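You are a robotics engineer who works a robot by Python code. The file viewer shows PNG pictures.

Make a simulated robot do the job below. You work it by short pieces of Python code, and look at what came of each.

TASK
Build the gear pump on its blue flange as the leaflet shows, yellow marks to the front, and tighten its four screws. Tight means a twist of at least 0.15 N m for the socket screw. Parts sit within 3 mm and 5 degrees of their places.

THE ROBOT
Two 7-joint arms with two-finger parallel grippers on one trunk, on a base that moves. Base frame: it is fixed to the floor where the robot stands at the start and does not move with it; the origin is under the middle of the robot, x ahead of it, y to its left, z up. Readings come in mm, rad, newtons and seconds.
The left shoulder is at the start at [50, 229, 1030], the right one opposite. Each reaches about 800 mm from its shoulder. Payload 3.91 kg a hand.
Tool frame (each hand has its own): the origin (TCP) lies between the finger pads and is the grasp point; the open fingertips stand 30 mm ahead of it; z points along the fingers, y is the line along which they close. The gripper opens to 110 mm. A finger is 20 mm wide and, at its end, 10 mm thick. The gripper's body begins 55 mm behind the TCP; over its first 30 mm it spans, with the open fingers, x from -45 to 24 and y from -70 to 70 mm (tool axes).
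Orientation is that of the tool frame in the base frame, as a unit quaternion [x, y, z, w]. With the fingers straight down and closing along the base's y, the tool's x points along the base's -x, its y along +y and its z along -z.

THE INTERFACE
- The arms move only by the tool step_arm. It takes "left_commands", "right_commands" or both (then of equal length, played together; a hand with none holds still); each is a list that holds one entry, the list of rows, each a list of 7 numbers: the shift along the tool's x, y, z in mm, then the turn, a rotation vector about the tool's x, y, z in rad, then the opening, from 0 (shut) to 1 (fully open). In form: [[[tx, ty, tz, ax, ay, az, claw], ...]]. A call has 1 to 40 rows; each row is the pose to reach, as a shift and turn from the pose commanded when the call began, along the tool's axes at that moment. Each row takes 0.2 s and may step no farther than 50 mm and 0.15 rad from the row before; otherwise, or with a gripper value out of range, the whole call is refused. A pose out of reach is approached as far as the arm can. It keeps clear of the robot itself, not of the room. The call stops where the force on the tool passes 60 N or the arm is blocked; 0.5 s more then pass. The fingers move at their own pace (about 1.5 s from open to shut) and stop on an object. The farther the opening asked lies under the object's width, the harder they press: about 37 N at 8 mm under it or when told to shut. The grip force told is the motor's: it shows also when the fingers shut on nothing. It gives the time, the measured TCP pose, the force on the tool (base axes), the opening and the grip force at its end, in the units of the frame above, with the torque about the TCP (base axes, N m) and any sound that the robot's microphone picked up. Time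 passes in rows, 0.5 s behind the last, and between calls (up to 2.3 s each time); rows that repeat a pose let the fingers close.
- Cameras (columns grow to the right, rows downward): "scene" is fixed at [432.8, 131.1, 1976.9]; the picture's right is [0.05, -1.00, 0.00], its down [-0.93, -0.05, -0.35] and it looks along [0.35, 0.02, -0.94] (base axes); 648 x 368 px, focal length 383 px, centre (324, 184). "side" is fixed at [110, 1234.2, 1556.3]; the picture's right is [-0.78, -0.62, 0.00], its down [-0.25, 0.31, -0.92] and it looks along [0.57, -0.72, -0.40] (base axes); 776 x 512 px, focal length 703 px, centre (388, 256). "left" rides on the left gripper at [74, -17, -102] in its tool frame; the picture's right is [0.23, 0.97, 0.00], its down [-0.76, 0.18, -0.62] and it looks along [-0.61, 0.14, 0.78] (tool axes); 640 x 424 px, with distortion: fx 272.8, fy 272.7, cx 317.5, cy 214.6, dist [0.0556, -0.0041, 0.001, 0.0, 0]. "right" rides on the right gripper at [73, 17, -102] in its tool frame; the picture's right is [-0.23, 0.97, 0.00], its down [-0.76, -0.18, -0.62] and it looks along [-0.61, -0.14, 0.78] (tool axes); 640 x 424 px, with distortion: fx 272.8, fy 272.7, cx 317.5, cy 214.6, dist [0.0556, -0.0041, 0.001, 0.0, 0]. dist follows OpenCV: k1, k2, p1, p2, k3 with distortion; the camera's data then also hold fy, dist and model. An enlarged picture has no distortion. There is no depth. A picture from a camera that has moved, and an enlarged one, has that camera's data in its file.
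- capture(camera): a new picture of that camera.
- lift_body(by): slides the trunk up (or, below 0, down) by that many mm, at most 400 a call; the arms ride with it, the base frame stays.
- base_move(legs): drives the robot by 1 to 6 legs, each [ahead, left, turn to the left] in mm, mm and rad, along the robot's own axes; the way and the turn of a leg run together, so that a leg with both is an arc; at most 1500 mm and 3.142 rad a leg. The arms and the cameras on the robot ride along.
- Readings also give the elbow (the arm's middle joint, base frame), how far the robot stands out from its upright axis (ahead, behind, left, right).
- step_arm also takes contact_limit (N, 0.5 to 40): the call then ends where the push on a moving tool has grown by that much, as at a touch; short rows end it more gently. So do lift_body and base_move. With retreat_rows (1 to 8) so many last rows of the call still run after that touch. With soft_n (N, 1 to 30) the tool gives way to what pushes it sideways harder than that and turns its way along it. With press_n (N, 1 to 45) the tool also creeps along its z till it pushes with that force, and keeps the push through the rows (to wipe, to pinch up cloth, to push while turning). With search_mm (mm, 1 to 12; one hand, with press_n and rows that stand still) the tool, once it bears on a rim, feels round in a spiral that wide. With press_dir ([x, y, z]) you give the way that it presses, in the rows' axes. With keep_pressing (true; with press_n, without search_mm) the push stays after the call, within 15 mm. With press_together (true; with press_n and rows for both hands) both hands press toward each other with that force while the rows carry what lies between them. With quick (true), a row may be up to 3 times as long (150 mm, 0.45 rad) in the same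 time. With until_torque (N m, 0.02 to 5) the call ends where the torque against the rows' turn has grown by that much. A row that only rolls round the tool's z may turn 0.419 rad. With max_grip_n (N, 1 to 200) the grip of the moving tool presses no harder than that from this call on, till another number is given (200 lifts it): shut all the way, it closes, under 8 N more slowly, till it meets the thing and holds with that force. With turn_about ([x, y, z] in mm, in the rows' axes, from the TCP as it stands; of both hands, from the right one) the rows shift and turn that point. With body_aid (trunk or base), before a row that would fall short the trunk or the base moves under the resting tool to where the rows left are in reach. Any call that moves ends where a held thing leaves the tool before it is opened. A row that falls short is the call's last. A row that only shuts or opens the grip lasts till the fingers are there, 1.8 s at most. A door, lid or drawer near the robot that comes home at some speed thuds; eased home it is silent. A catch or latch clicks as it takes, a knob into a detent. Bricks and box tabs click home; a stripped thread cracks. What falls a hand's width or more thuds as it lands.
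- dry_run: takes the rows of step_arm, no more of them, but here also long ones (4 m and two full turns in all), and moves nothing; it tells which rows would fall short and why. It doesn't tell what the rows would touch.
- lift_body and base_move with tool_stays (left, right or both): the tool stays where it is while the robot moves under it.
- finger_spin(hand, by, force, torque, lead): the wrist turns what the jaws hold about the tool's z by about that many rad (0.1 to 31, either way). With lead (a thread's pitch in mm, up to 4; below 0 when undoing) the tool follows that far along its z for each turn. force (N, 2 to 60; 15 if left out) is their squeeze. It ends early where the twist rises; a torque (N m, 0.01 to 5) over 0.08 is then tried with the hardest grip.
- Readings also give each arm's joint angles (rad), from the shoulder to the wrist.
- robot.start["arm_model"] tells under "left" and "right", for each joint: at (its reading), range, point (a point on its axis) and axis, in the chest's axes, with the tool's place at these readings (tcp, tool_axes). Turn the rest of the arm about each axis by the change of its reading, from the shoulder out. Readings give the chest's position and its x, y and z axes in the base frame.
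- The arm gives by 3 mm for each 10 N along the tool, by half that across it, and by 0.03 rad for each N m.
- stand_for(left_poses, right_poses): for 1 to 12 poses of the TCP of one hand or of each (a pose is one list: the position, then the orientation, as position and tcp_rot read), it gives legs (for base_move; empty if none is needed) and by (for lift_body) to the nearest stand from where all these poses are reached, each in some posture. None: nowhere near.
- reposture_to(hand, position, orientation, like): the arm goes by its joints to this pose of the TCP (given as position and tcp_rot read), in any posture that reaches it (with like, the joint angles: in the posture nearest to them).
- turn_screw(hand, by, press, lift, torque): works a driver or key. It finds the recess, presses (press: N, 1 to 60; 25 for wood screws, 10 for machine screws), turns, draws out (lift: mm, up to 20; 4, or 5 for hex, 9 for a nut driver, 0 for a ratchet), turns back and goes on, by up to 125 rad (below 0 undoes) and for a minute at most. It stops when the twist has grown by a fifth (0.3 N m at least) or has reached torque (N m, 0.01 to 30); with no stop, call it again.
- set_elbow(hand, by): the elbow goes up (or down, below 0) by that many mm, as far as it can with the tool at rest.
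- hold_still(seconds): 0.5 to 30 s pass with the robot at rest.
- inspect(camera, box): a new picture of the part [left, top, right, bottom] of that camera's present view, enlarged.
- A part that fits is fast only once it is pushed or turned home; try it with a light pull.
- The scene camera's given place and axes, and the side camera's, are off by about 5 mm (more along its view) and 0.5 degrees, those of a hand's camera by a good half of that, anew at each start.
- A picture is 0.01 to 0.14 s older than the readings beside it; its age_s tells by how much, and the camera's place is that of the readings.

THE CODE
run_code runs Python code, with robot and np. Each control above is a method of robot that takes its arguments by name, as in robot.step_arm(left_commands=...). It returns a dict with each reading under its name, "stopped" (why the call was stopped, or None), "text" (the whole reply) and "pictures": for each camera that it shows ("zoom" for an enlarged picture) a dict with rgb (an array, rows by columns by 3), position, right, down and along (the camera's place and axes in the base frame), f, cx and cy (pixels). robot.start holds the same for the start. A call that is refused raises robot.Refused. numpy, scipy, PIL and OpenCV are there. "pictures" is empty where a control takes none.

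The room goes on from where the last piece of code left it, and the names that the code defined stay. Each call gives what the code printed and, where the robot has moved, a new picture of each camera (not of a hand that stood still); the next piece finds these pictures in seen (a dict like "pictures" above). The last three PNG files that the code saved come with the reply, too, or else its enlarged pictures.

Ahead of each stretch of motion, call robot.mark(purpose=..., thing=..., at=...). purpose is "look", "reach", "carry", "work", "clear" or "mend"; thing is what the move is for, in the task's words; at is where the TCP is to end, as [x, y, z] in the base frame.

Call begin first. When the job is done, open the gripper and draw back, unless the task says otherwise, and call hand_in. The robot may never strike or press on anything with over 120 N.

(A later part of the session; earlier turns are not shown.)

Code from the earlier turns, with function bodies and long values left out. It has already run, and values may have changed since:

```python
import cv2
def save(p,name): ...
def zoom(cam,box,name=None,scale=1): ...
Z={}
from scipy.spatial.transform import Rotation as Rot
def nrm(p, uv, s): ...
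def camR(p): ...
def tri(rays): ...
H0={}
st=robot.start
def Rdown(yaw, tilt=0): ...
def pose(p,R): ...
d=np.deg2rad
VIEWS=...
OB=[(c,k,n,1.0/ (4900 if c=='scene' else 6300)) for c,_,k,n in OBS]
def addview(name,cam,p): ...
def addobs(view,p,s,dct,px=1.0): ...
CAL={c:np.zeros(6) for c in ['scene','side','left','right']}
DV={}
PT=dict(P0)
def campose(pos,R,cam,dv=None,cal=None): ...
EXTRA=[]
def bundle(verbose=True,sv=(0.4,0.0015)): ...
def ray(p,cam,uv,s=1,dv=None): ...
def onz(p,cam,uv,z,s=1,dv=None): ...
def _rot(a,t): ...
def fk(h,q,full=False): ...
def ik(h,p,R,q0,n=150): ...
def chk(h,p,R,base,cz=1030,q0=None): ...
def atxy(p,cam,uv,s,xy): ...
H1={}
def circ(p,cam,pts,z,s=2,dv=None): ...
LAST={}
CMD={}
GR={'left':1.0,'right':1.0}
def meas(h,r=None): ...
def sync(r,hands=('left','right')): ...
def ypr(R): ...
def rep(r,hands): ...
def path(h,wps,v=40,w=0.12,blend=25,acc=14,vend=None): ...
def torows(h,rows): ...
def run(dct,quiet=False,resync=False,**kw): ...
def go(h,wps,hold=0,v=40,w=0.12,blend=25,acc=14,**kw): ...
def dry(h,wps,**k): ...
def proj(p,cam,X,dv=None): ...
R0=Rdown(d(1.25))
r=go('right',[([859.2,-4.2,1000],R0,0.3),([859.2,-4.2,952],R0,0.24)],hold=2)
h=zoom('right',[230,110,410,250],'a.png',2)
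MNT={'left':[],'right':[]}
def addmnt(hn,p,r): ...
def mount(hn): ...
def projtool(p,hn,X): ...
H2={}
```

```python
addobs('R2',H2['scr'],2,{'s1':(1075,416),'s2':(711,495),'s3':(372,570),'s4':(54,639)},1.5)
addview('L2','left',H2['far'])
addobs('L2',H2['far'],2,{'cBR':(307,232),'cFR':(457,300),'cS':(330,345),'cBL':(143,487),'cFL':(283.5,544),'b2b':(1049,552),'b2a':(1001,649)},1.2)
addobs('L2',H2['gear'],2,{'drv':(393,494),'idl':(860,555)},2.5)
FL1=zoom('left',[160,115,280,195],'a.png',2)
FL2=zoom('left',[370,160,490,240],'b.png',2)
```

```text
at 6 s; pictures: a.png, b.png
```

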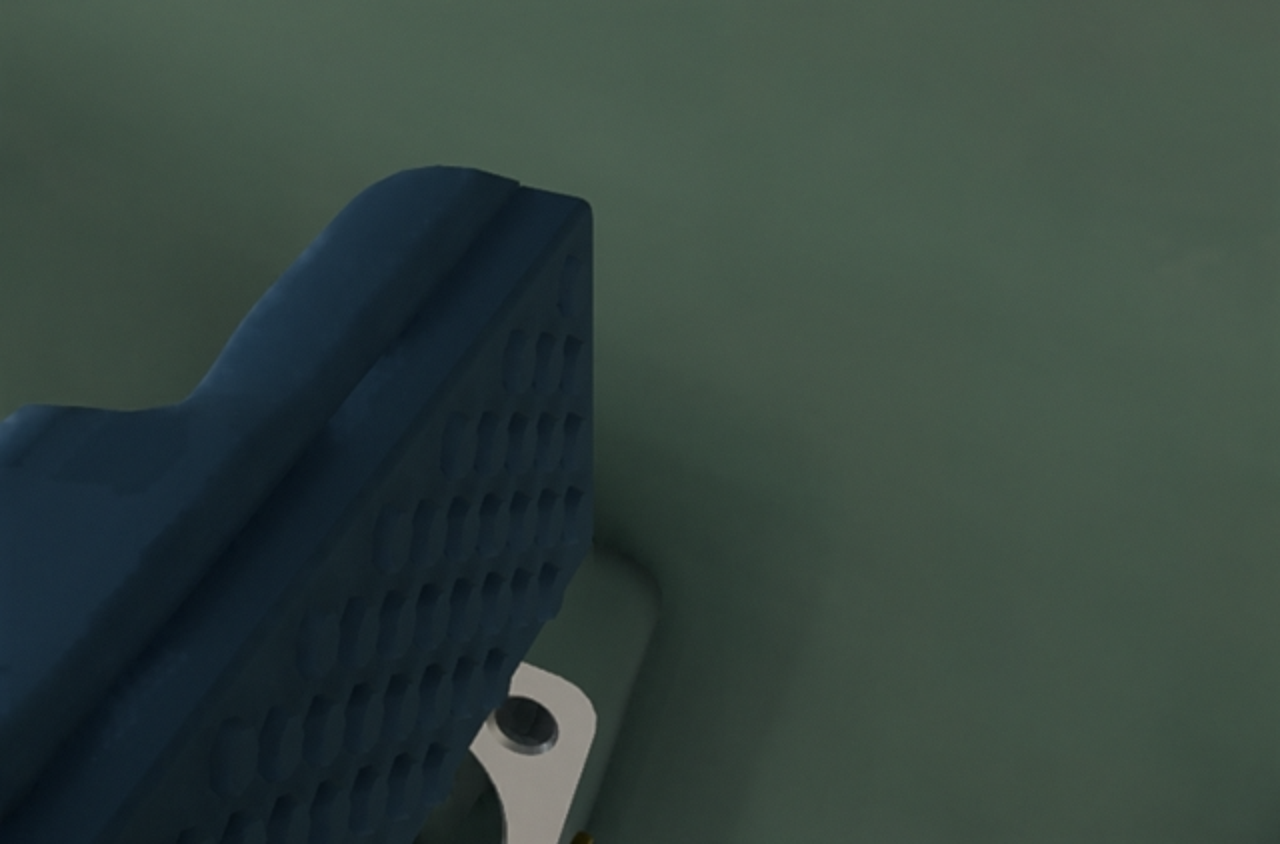

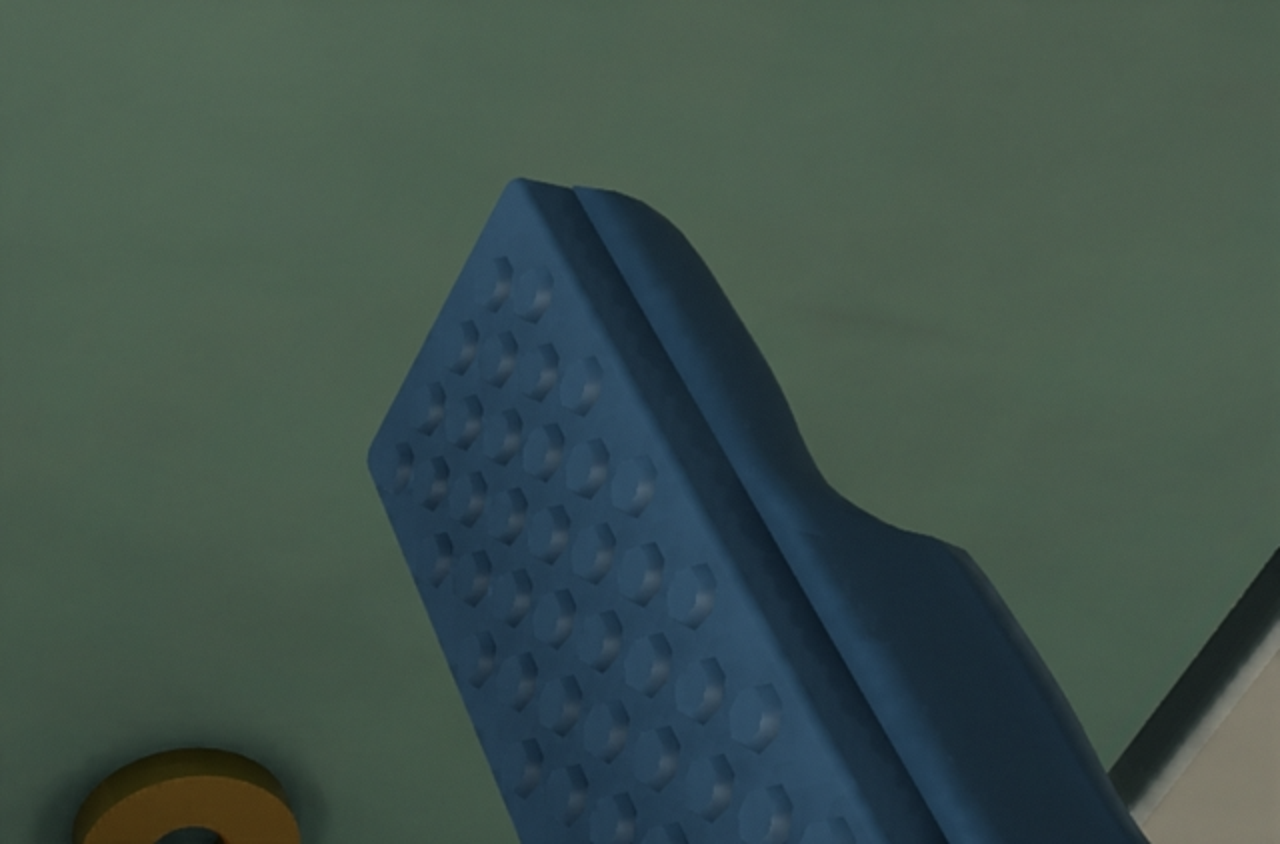

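```python
def nominal(hn):
    sg=1 if hn=='right' else -1;a=d(13)*sg;t=d(38.5)
    e=np.array([np.cos(a),np.sin(a),0]);rt=np.array([-np.sin(a),np.cos(a),0]);al=-e*np.sin(t)+np.array([0,0,np.cos(t)])
    return 75.2*e+[0,0,-102.],np.array([rt,np.cross(al,rt),al]).T
for c in MNT: print(c,[np.rad2deg(Rot.from_matrix(nominal(c)[1].T@m[1]).as_rotvec()).round(2) for m in MNT[c]])
def mount(hn,cal=None): return campose(*nominal(hn),hn,None,cal)
def fuse(name,hn,pp,R):
    o,Rn=nominal(hn);V=VIEWS[name]
    V['pos']=(V['pos']+np.array(pp)+R@o)/2;V['R']=Rot.from_matrix([V['R'],R@Rn]).mean().as_matrix()
for c,n in [('left','L0'),('right','R0')]: fuse(n,c,*meas(c,st))
fuse('L1','left',[747.0,428.6,1150.2],Rot.from_quat([0,1,0,0]).as_matrix());fuse('R1','right',[729.5,-94.4,1103.0],Rot.from_quat([0,1,-.001,.001]).as_matrix())
fuse('L2','left',*meas('left',r));fuse('R2','right',*meas('right',r))
addobs('L2',FL1,2,{'hFR':(523,725)},2)
FO=[('right',h,26.1,1,-1,(433,309)),('right',h,26.1,-1,-1,(495,486)),('right',h,26.1,1,1,(737,242)),
('right',H1['rfl'],110,1,1,(195,622)),('right',H1['rfl'],110,-1,1,(197,795)),('right',H0['rfl'],110,1,1,(110,7)),('right',H0['rfl'],110,-1,1,(112,191)),
('left',FL1,110,1,-1,(593,200)),('left',FL1,110,-1,-1,(594,548)),('left',FL2,110,1,1,(517,175)),('left',FL2,110,-1,1,(365,460))]
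PT['pad']=np.array([10,0.5,30.]);OB.append(('none','pad',np.zeros(2),1))
def fres(pt,cal):
    a,g,z=pt['pad'];rr=[(a-10)/0.5,(g-0.5)/0.5,(z-30)/0.3]
    for hn,p,w_,sx,sy,uv in FO:
        o,R=mount(hn,cal);q=(np.array([sx*a,sy*(w_/2+g),z])-o)@R
        rr+=list((q[:2]/q[2]-nrm(p,uv,2))*p['f']*2/2.0)
    return np.array(rr)
EXTRA[:]=[fres]
s=bundle(sv=(0.55,0.0013))
print(PT['pad'],fres(PT,CAL).round(1))
for k in PT: print(k,PT[k].round(1),end='; ')
def toolpose(v):
    V=VIEWS[v];o,R=campose(V['pos'],V['R'],V['cam'],DV.get(v));om,Rm=mount(V['cam']);Rt=R@Rm.T
    return o-Rt@om,Rt
print();pp,RR=toolpose('R2');print(pp,ypr(RR),mount('right')[0],mount('left')[0])
```

```text
left [array([-0.03, -0.03, -0.03]), array([-0.06,  0.05, -0.05]), array([-0.03, -0.03, -0.03])]
right [array([0.14, 0.03, 0.21]), array([ 0.03, -0.05,  0.07]), array([0.14, 0.03, 0.21])]
scene [ 2.82 -1.25 -3.03] [ 0.389 -0.436  0.085]
side [-2.17  0.54 -1.01] [ 0.035 -0.045  0.008]
left [ 0.39  1.16 -4.56] [ 0.155 -0.217 -0.037]
right [ 2.28  0.68 -1.97] [ 0.102 -0.382  0.295]
scene rms 0.48 [] 
side rms 0.34 [] 
L0 rms 0.57 [] (array([ 0.03, -0.63, -0.33]), array([-0.03,  0.02, -0.03]))
R0 rms 0.54 [] (array([ 0.22, -0.02,  0.2 ]), array([ 0.01, -0.01, -0.02]))
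R1 rms 0.37 [] (array([-0.08,  0.05,  0.18]), array([ 0.03,  0.01, -0.08]))
L1 rms 0.35 [] (array([-0.29,  0.01,  0.2 ]), array([-0.01,  0.02, -0.01]))
R2 rms 0.36 [] (array([-0.16,  0.07, -0.06]), array([-0.03,  0.01,  0.04]))
L2 rms 0.26 [] (array([ 0.26,  0.5 , -0.21]), array([ 0.03, -0.02,  0.01]))
[ 9.838  0.761 30.059] [-0.3  0.5  0.2  0.3 -0.2  0.   0.7 -0.3  0.1 -0.2  1.1 -0.2 -1.3  0.1  0.2  0.3 -1.1  0.2 -0.5 -0.4  0.7 -0.5 -0.4  0.7  0.4]
fBL [742.6 229.1 880. ]; fPL [728.6 231.8 880. ]; fFL [704.6 228.4 880. ]; fL [724.2 202.7 880. ]; fR [724.8 166.7 880. ]; fBR [744.4 141.1 880. ]; fPR [725.4 137.6 880. ]; fFR [706.5 140.3 880. ]; pBL [768.3 263.6 863.7]; pFL [677.  261.4 863.6]; pFR [680.3 105.8 864.1]; bBL [760.  254.5 866.8]; bFL [686.  253.  866.9]; bFR [688.7 115.  866.9]; cL [722.9 252.  878.1]; cR [725.7 117.5 877.6]; pin1 [858.1  -2.9 911. ]; pin2 [859.  -42.8 911. ]; s1 [859.6 -82.5 919.4]; s2 [ 860.3 -122.4  919.4]; s3 [ 861.2 -162.4  919.4]; s4 [ 862.1 -202.3  919.4]; rh1 [858.1  -2.9 883. ]; rh2 [858.8 -42.9 883.1]; idl [829.3 453.3 905.1]; drv [830.5 401.1 933. ]; key [884.2 203.7 855.4]; hFL [1129.8  242.6  885.6]; hPL [1126.7  218.4  885.6]; hBL [1120.2  205.7  885.6]; hFR [1044.5  264.5  885.6]; hPR [1036.9  247.   885.6]; hBR [1034.9  227.6  885.6]; cFL [1159.7  411.1  863. ]; cBL [1148.6  374.8  863. ]; cS [1094.8  411.2  863. ]; cFR [1075.4  437.   863. ]; cBR [1064.3  400.6  863. ]; b1a [699.3 -55.2 857.2]; b1b [672.  -31.6 857.2]; b2a [1160.1  601.2  857.2]; b2b [1124.1  600.2  857.2]; pad [ 9.8  0.8 30.1]; 
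[859.185  -4.119 952.921] [ 1.03  -0.212  0.315] [  73.435   19.294 -103.968] [  75.248  -16.972 -106.292]
at 6 s; pictures: none, as the robot has not moved
```

```python
BIAS={x:(np.zeros(3),np.eye(3)) for x in('left','right')}
def corr(hn,p,R): BIAS[hn]=(np.array(p)-CMD[hn][0],R@CMD[hn][1].T)
def W(hn,p,R,g): return (np.array(p,float)-BIAS[hn][0],BIAS[hn][1].T@R,g)
def cur(hn): return CMD[hn][0]+BIAS[hn][0],BIAS[hn][1]@CMD[hn][1]
def gob(hn,wps,**kw): return go(hn,[W(hn,*x) for x in wps],**kw)
def grip(hn,g,n=1,**kw): return run({hn:[(CMD[hn][0],CMD[hn][1],g)]*n},**kw)
corr('right',pp,RR)
robot.mark(purpose='reach',thing='first dowel pin',at=[858.1,-2.9,923])
r=gob('right',[([858.1,-2.9,943],R0,0.2),([858.1,-2.9,923],R0,0.16)],v=15,blend=4)
r=grip('right',0.0)
h=zoom('right',[230,110,410,250],'a.png',2)
```

```text
t=7.0 right p=[857.3  -2.5 923.6] ypr=[ 1.6   0.46 -0.11] dev=[-0.8  0.5  1.5] F=[0.2, -0.2, -0.1] T=[-0.03, 0.0, 0.01] w=17.3 g=0.1 q=[ 1.89  0.48 -1.79  1.45 -1.28  1.55 -2.23] cz=1031.3 stop=None
    ["right joints allow a turn about the tool's z of: [5.411, -0.698]"]
t=7.6 right p=[857.2  -2.4 923.5] ypr=[ 1.6   0.46 -0.11] dev=[-0.9  0.6  1.4] F=[0.6, -1.3, 0.5] T=[0.0, 0.0, 0.0] w=6.4 g=37.1 q=[ 1.89  0.48 -1.79  1.45 -1.28  1.55 -2.23] cz=1031.3 stop=None
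    ["right joints allow a turn about the tool's z of: [5.411, -0.698]"]
at 8 s; pictures: scene, right, side, a.png
```

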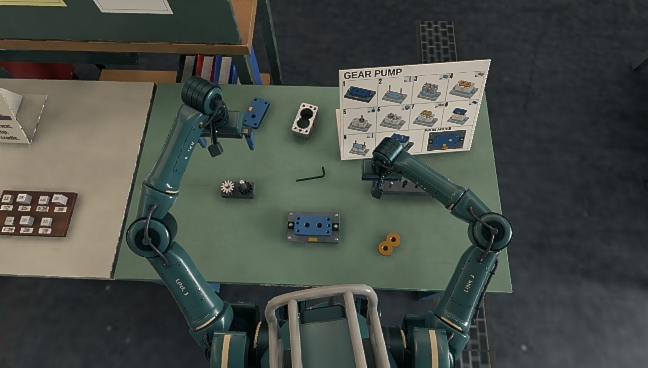

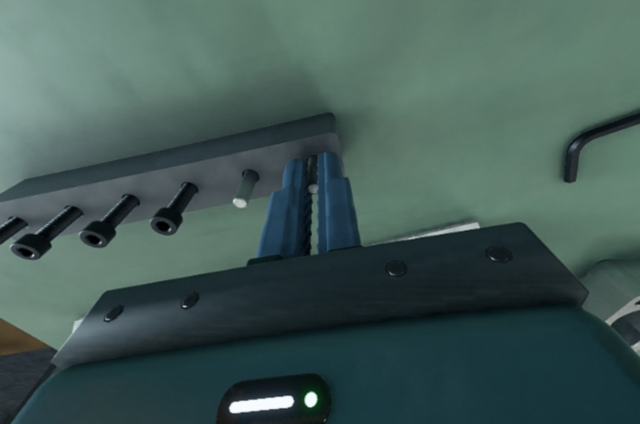

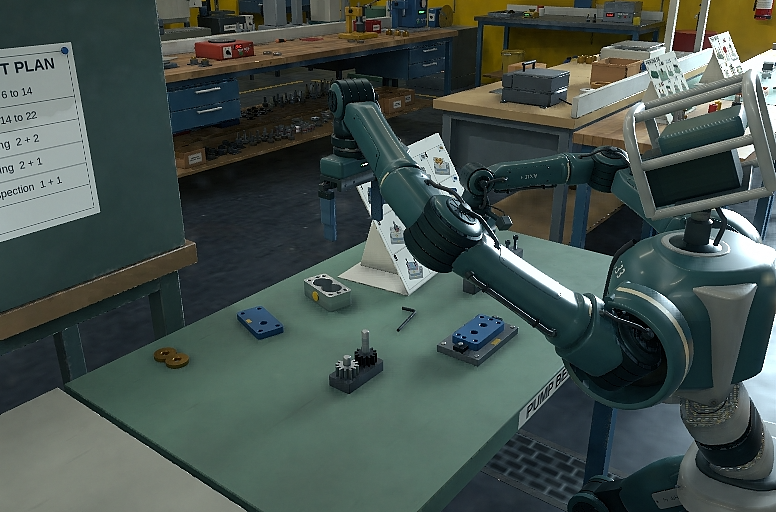

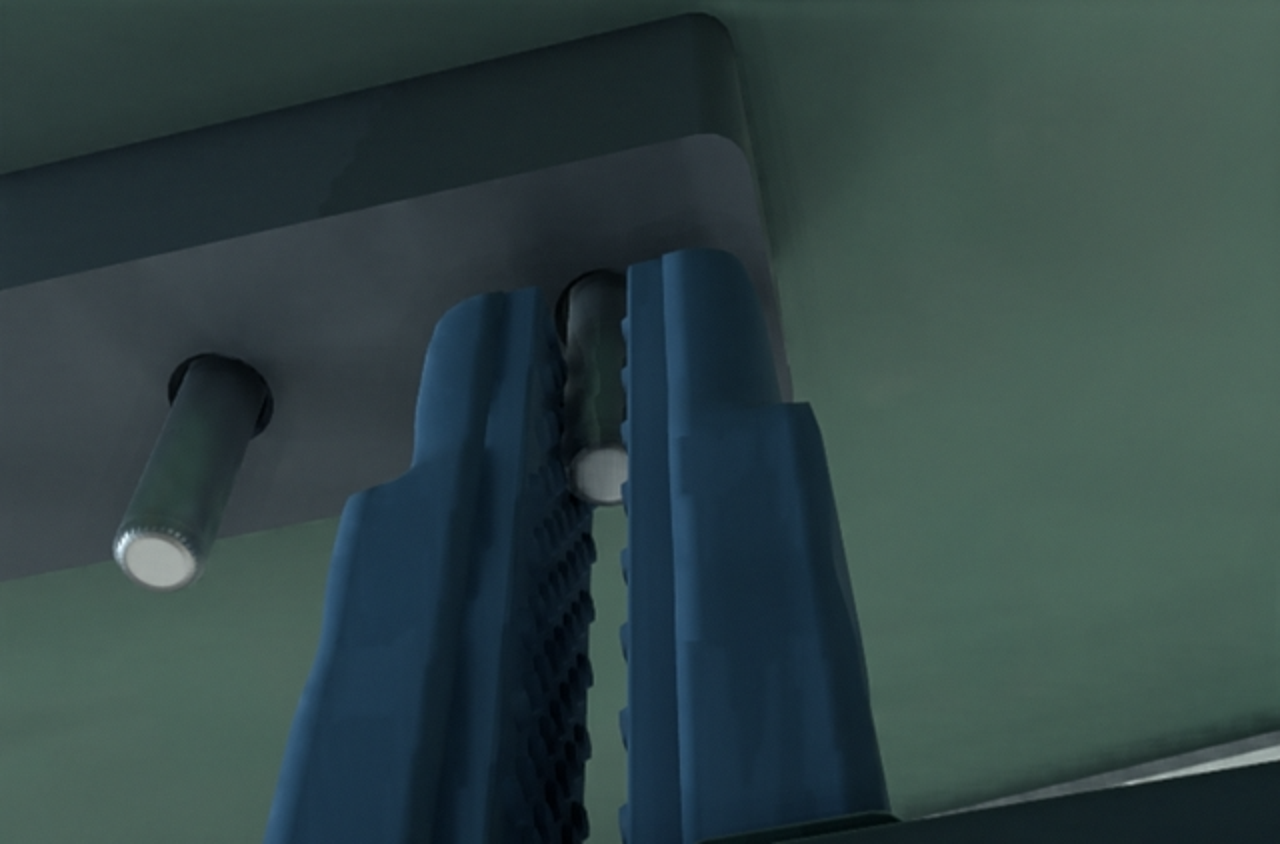

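```python
hg=h;rg_=r
robot.mark(purpose='carry',thing='first dowel pin',at=[728.6,231.8,930])
p_,R_=cur('right')
rows=path('right',[W('right',p_+[0,0,40],R_,0)],v=14,acc=7)
rows=rows[:-1] if len(rows)>3 else rows
sv_=CMD['right'];CMD['right']=rows[-1][:2]
rows2=path('right',[W('right',p_+[0,0,62],R_,0),W('right',[728.6,231.8,985],R0,0),W('right',[728.6,231.8,962],R0,0)],blend=18)
CMD['right']=sv_
r=run({'right':rows+rows2+[rows2[-1]]})
h=zoom('right',[230,70,410,190],'a.png',2)
sd=zoom('side',[420,280,550,366],'b.png',1.6)
```

```text
t=11.0 right p=[728.3 232.1 963.8] ypr=[ 1.6   0.46 -0.11] dev=[-0.3  0.4  2.7] F=[-1.5, -1.2, -0.6] T=[0.01, -0.03, 0.01] w=6.4 g=36.7 q=[ 2.   -0.08 -1.66  1.4  -1.12  1.53 -1.72] cz=1030.4 stop=None
    ["right joints allow a turn about the tool's z of: [4.538, -1.222]"]
at 11 s; pictures: scene, right, side, a.png, b.png
```

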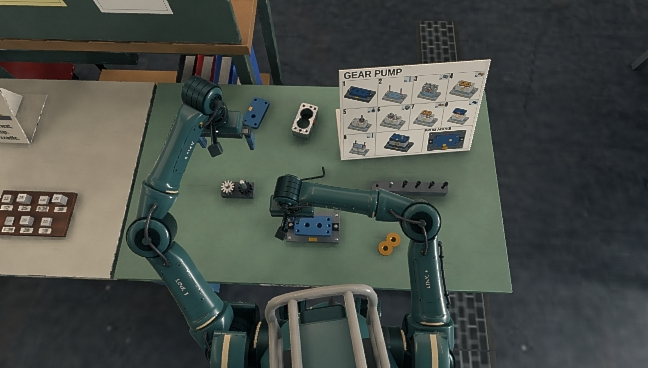

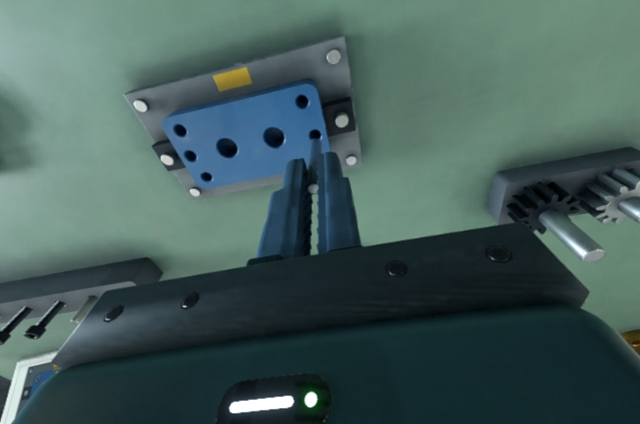

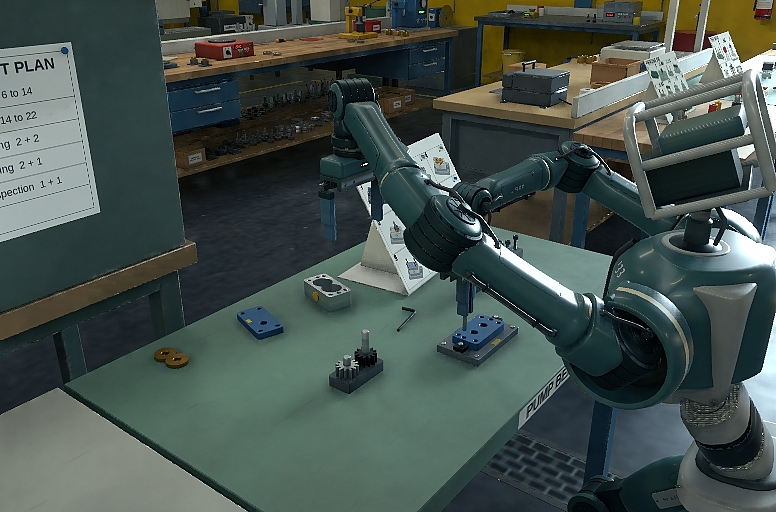

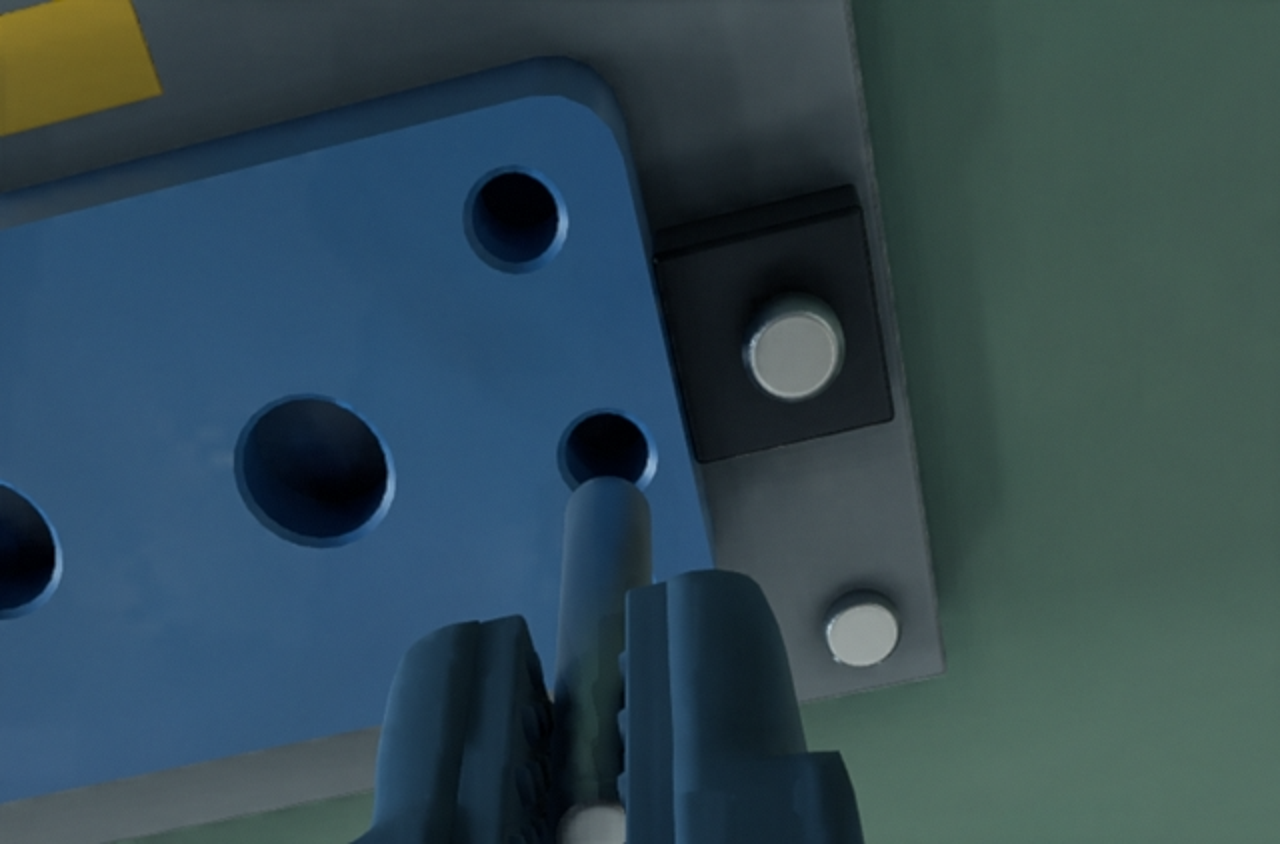

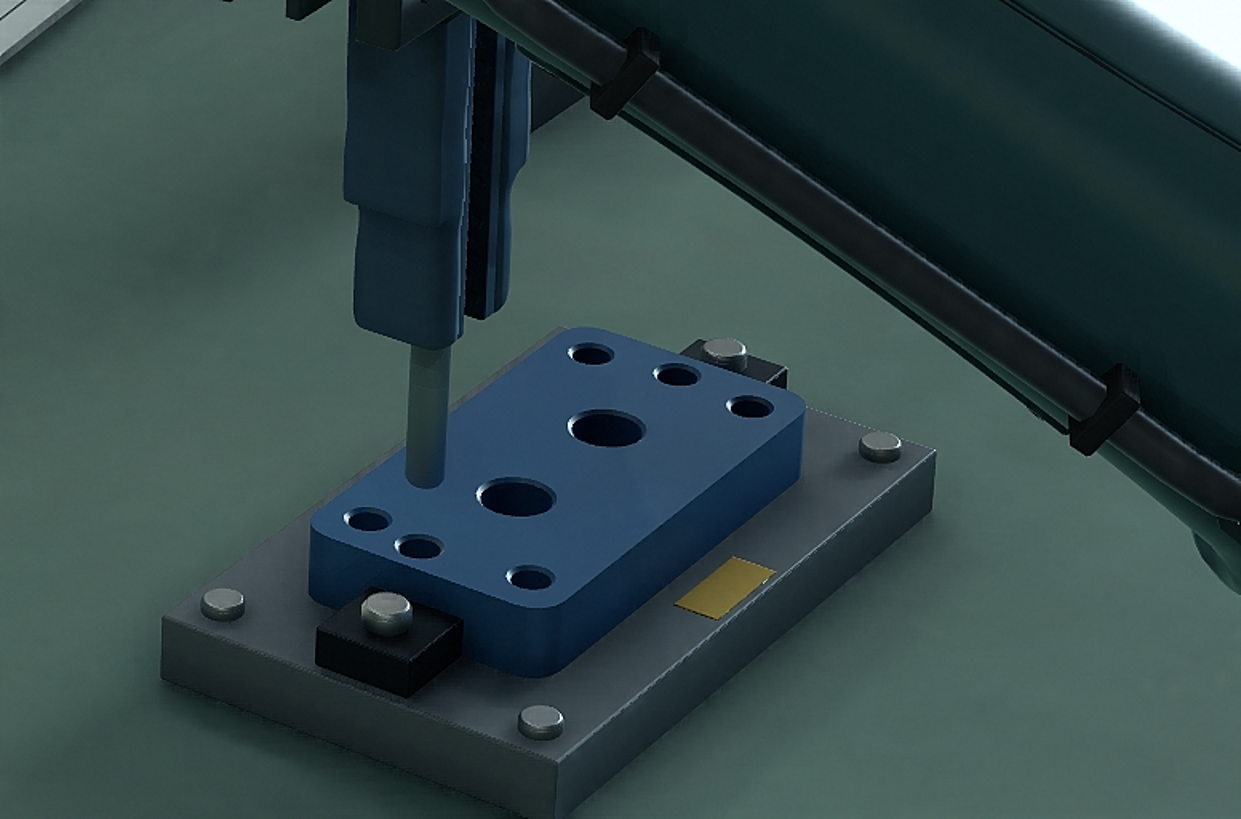

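```python
def newview(name,hn,p,r=None):
    addview(name,hn,p);fuse(name,hn,*meas(hn,r))
newview('R3','right',h,r)
addobs('R3',h,2,{'fFL':(515.5,219.5),'fPL':(607.5,459.5),'fL':(315,470.5),'cL':(794,354),'bBL':(862,634),'pBL':(945,673)},1.5)
h2=zoom('right',[110,60,290,210],'a.png',2)
h3=zoom('right',[480,140,640,270],'b.png',2)
```

```text
at 11 s; pictures: a.png, b.png
```

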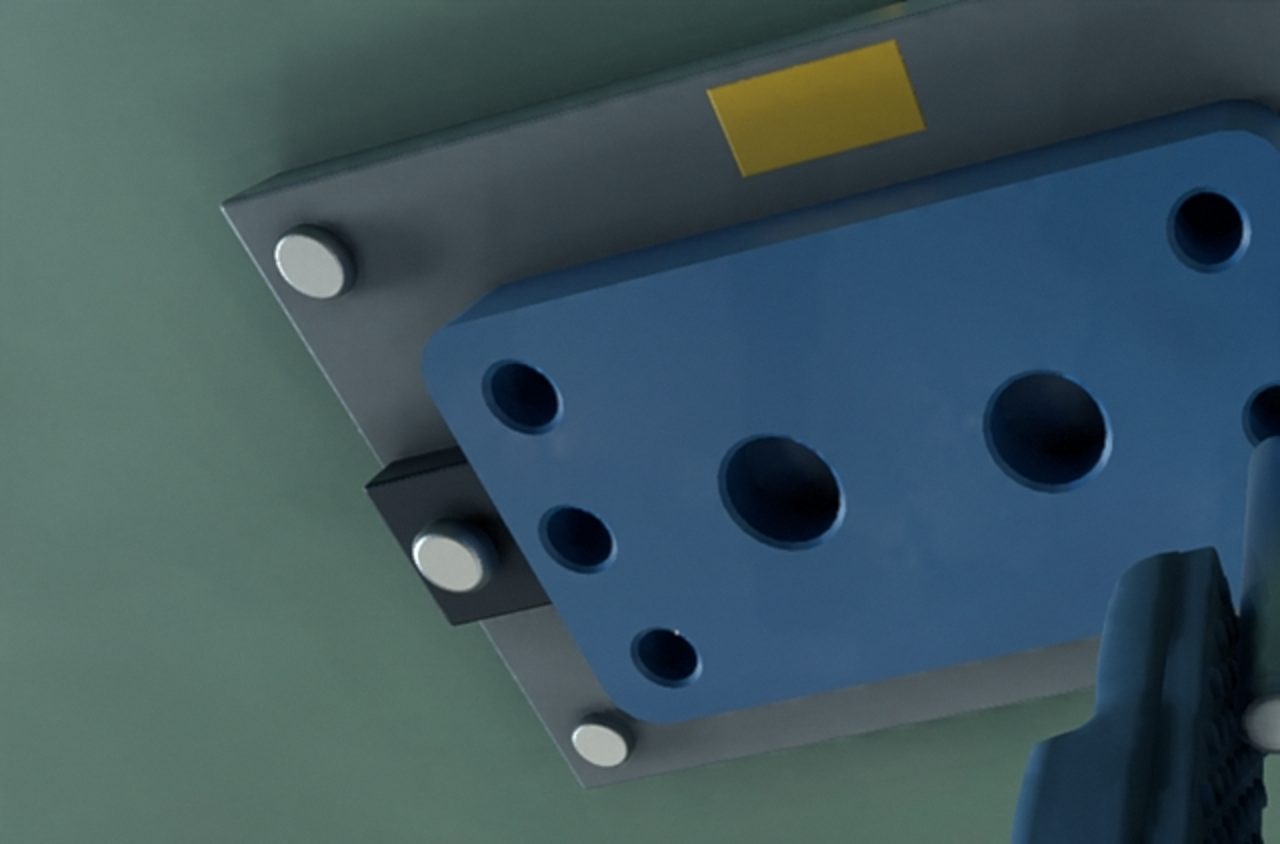

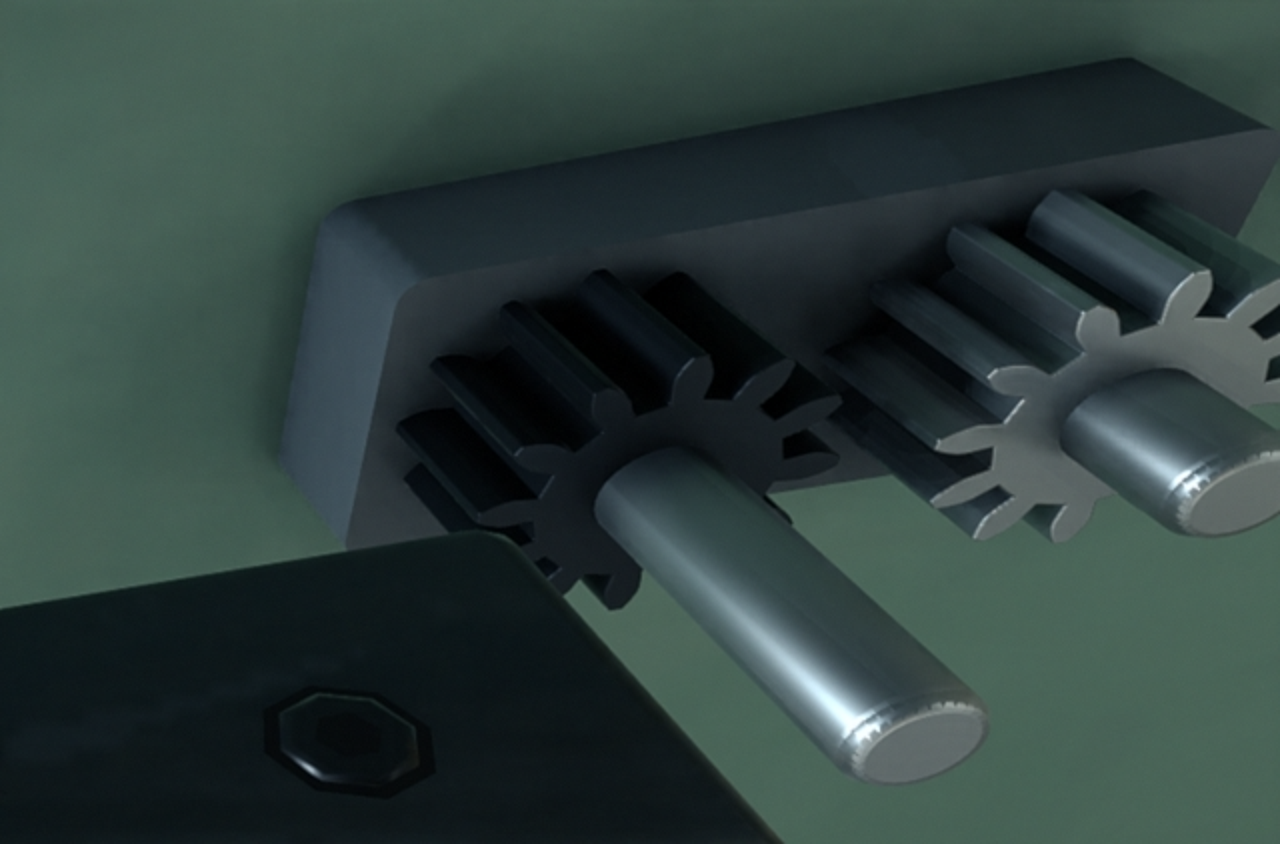

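```python
addobs('R3',h2,2,{'fFR':(523,397),'fPR':(578,539),'fBR':(666.5,657),'fR':(782,491),'bFR':(311,264),'pFR':(222,207),'cR':(448,558)},1.5)
addobs('R3',h3,2,{'drv':(924,748)},4)
s=bundle(sv=(0.55,0.0013))
def vray(v,p,uv,s=2):
    V=VIEWS[v];o,R=campose(V['pos'],V['R'],V['cam'],DV.get(v));return o,R@np.r_[nrm(p,uv,s),1]
def vproj(v,p,X,s=2):
    V=VIEWS[v];o,R=campose(V['pos'],V['R'],V['cam'],DV.get(v));q=(np.atleast_2d(X)-o)@R
    return (q[:,:2]/q[:,2:]*p['f']+[p['cx'],p['cy']])*s-0.5
def vz(v,p,uv,z,s=2):
    o,dd=vray(v,p,uv,s);return o+dd*(z-o[2])/dd[2]
pp,RR=toolpose('R3');print(pp,ypr(RR),cur('right')[0])
tip,e=tri([vray('R3',h,(608,518)),vray('side',sd,(425,477.5),1.6)]);print(tip,e,PT['fPL'],'in tool',RR.T@(tip-pp))
print(vproj('side',sd,PT['fPL'],1.6))
top=vray('R3',hg,(603,475));o,dd=RR.T@(top[0]-pp),RR.T@top[1];print('top in tool',o+dd*(12.3-o[2])/dd[2])
for k in ['fBL','fPL','fFL','fL','fR','fBR','fPR','fFR','pin1','pin2','b1a']: print(k,PT[k].round(2))
```

```text
scene [ 2.79 -0.92 -2.95] [ 0.403 -0.424  0.092]
side [-2.05  0.31 -0.66] [ 0.034 -0.04   0.016]
left [ 0.49  1.14 -4.62] [ 0.146 -0.249 -0.041]
right [ 2.38  0.84 -2.06] [ 0.153 -0.42   0.286]
scene rms 0.48 [] 
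side rms 0.39 [] 
L0 rms 0.59 [] (array([ 0.06, -0.72, -0.43]), array([-0.02,  0.01, -0.04]))
R0 rms 0.57 [] (array([ 0.3 , -0.01,  0.31]), array([ 0.03, -0.03, -0.02]))
R1 rms 0.37 [] (array([-0.03, -0.04,  0.27]), array([ 0.03, -0.01, -0.08]))
L1 rms 0.44 [] (array([-0.29, -0.1 ,  0.16]), array([-0.02,  0.03, -0.  ]))
R2 rms 0.36 [] (array([-0.2 , -0.13, -0.08]), array([-0.03,  0.01,  0.04]))
L2 rms 0.27 [] (array([ 0.16,  0.38, -0.2 ]), array([ 0.03, -0.02,  0.01]))
R3 rms 0.53 [] (array([-0.03,  0.61, -0.05]), array([-0.02,  0.04, -0.  ]))
[728.248 232.407 963.831] [ 1.478  0.437 -0.212] [728.6 231.8 962. ]
[727.882 232.041 896.31 ] [np.float64(0.15945865202461046), np.float64(0.1594586520243116)] [728.601 231.569 880.15 ] in tool [-0.14  -0.106 67.523]
[[419.096 545.751]]
top in tool [ 0.274 -0.309 12.3  ]
fBL [742.55 228.9  880.16]
fPL [728.6  231.57 880.15]
fFL [704.53 228.19 880.14]
fL [724.01 202.53 880.15]
fR [724.69 166.48 880.14]
fBR [744.34 140.83 880.15]
fPR [725.36 137.43 880.15]
fFR [706.36 140.06 880.14]
pin1 [857.97  -3.06 911.15]
pin2 [858.87 -42.95 911.16]
b1a [699.21 -55.31 857.38]
at 11 s; pictures: none, as the robot has not moved
```

```python
corr('right',pp,RR)
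def rel(hn,dps,g=None,**kw):
    p_,R_=CMD[hn];return go(hn,[(p_+np.array(x,float),R_,GR[hn] if g is None else g) for x in dps],**kw)
r=rel('right',[[0.7,-0.45,-8],[0.7,-0.45,-34]],v=5,acc=5,blend=2,contact_limit=7)
h=zoom('right',[230,90,410,210],'a.png',2)
sd=zoom('side',[420,280,550,366],'b.png',1.6)
```

```text
t=13.2 right p=[728.5 232.8 935.3] ypr=[ 1.6   0.46 -0.11] dev=[0. 0. 0.] F=[-0.1, 1.4, 1.4] T=[0.01, -0.02, -0.01] w=6.4 g=37.1 q=[ 1.96 -0.08 -1.7   1.43 -1.16  1.48 -1.7 ] cz=1030.3 stop=stopped in row 8 (right hand): the force on the tool changed by as much as was asked; the commanded pose now lies on the row's line, as far along as the tool got
    ["right joints allow a turn about the tool's z of: [4.538, -1.396]", "stopped in row 8 (right hand): the force on the tool changed by as much as was asked; the commanded pose now lies on the row's line, as far along as the tool got"]
at 13 s; pictures: scene, right, side, a.png, b.png
```

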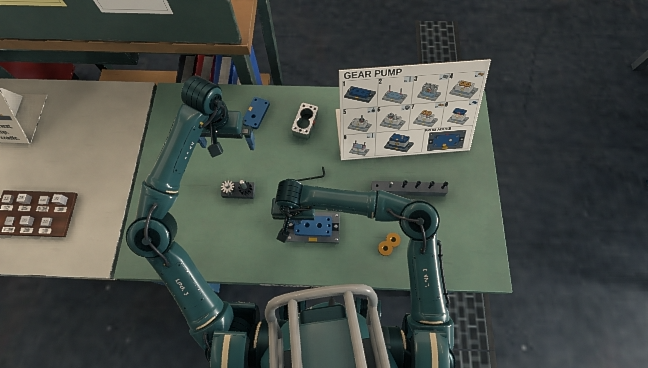

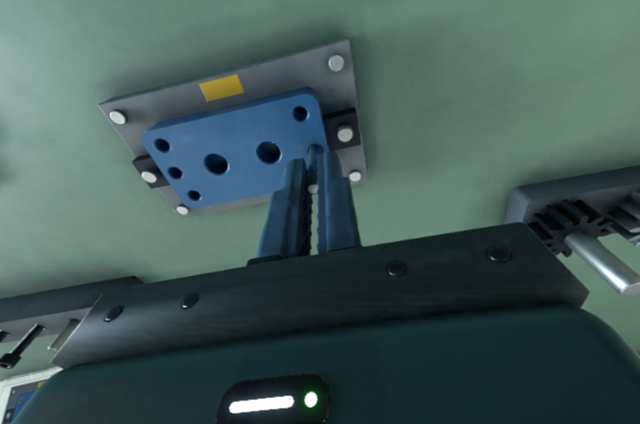

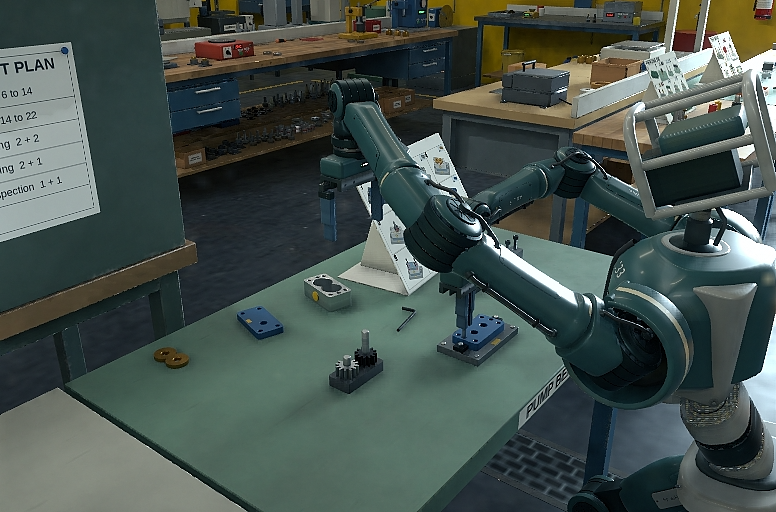

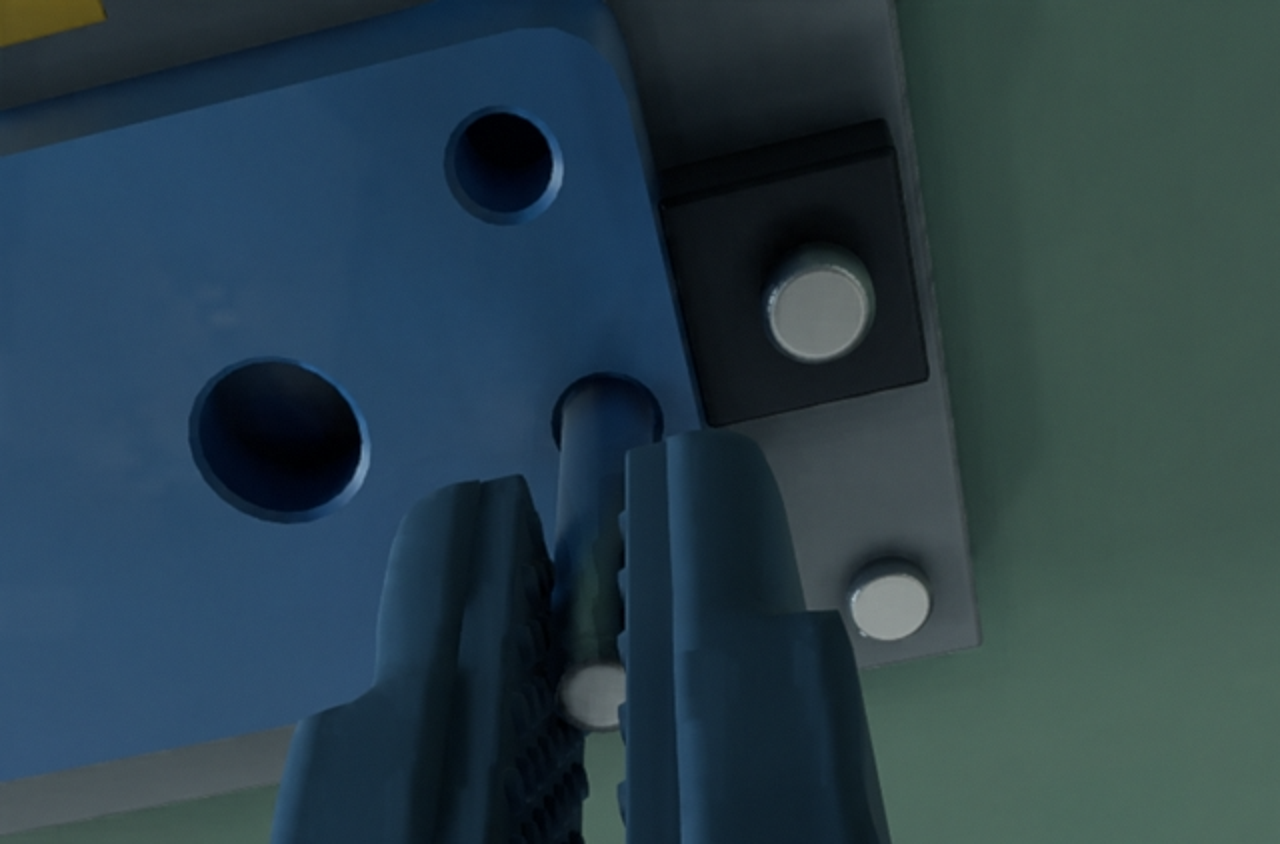

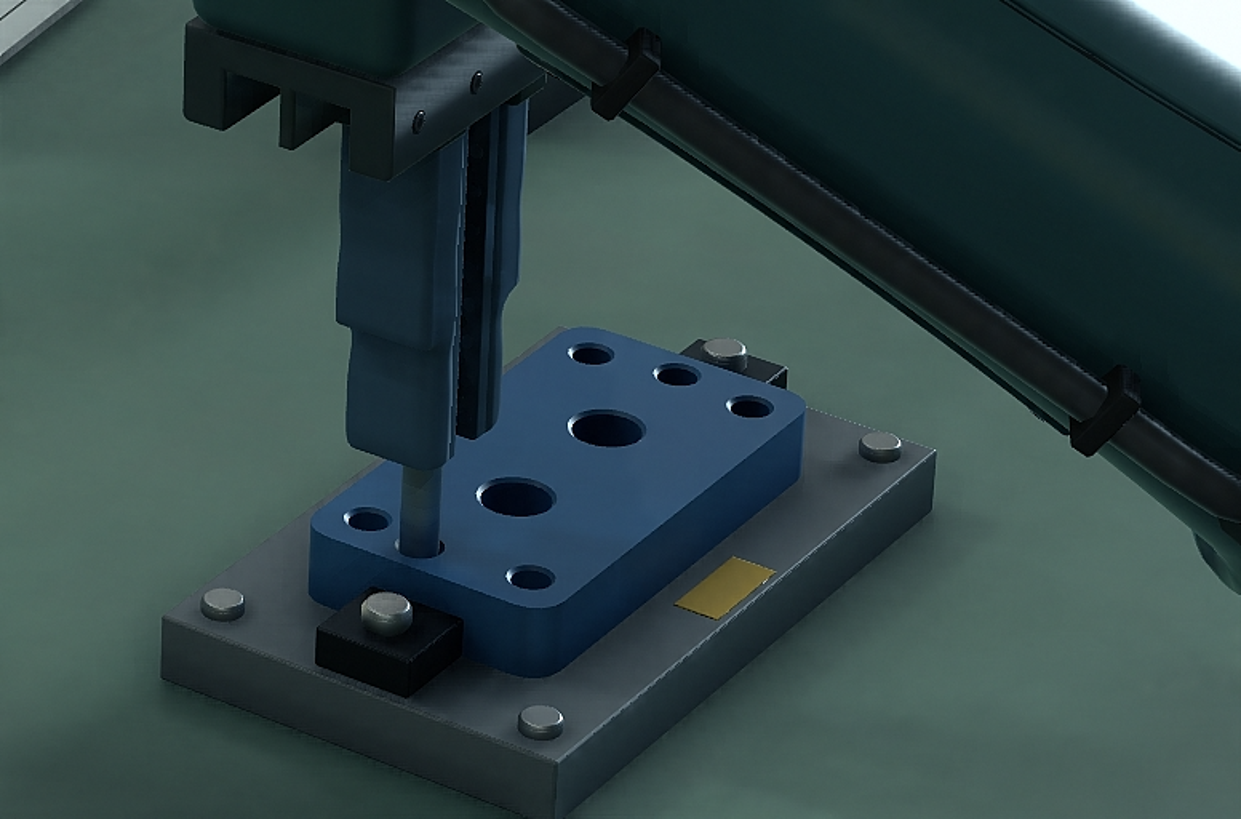

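```python
CMD['right']=(pp-BIAS['right'][0]+[0.7,-0.45,-28.6],BIAS['right'][1].T@RR)
def run(dct,quiet=False,resync=False,**kw):
    n=max(len(x) for x in dct.values())
    for hh in dct: dct[hh]=list(dct[hh])+[dct[hh][-1]]*(n-len(dct[hh]))
    for i0 in range(0,n,40):
        a={hh+'_commands':[torows(hh,dct[hh][i0:i0+40])] for hh in dct}
        r=robot.step_arm(**a,**kw);LAST['r']=r
        for hh in dct:
            seg=dct[hh][i0:i0+40];e=seg[-1]
            if resync:
                CMD[hh]=(meas(hh,r)[0]-BIAS[hh][0],e[1]);GR[hh]=e[2]
            elif r['stopped']:
                m=meas(hh,r)[0]-BIAS[hh][0];pts=[(CMD[hh][0],CMD[hh][1],GR[hh])]+seg;best=None
                for A,B in zip(pts[:-1],pts[1:]):
                    dd=B[0]-A[0];u=np.clip((m-A[0])@dd/max(dd@dd,1e-9),0,1);x=A[0]+u*dd;ds=np.linalg.norm(x-m)
                    if best is None or ds<best[0]: best=(ds,x,A[1]@Rot.from_rotvec(u*Rot.from_matrix(A[1].T@B[1]).as_rotvec()).as_matrix(),B[2])
                CMD[hh]=(best[1],best[2]);GR[hh]=best[3]
            else: CMD[hh]=(np.array(e[0],float),e[1]);GR[hh]=e[2]
        if r['stopped']: break
    if not quiet: rep(r,list(dct))
    return r
def rep(r,hands):
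    for hh in hands:
        p,R=meas(hh,r)
        print(f"t={r['t']} {hh} p={p.round(1)} ypr={ypr(R).round(2)} dev={(p-cur(hh)[0]).round(1)} F={r[hh+'_wrist_force']} T={r[hh+'_ft_torque']} w={r[hh+'_gripper_width']} g={r[hh+'_finger_force']} q={np.round(r[hh+'_joint angles'],2)} cz={r['chest position'][2]}")
    ex=[l for l in r['text'].split('\n') if not l.startswith(('t:','left_','right_','trunk travel','robot x','stands out','chest ')) and 'joints allow' not in l]
    if ex: print('   ',ex)
robot.mark(purpose='work',thing='first dowel pin',at=[728.6,231.8,935])
r=rel('right',[[0,0,-4]],v=2,acc=2,hold=2)
sd2=zoom('side',[420,280,550,366],'b.png',1.6)
def shift(a,b,box):
    f=lambda p:cv2.cvtColor(p['rgb'],cv2.COLOR_RGB2GRAY)[box[1]:box[3],box[0]:box[2]].astype(np.float32)
    A,B=f(a),f(b);return cv2.phaseCorrelate(A,B,cv2.createHanningWindow(A.shape[::-1],cv2.CV_32F))
print(shift(sd,sd2,(190,150,340,300)))
```

```text
t=14.2 right p=[728.4 232.7 935.2] ypr=[1.49 0.23 0.  ] dev=[-0.5  0.7  4. ] F=[-0.2, -1.5, 11.1] T=[-0.07, -0.01, -0.02] w=6.4 g=37.1 q=[ 1.96 -0.08 -1.7   1.43 -1.16  1.48 -1.7 ] cz=1030.4
((0.06636321776372256, 0.2768792088795067), 0.9011809353298611)
at 14 s; pictures: scene, side, b.png
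```

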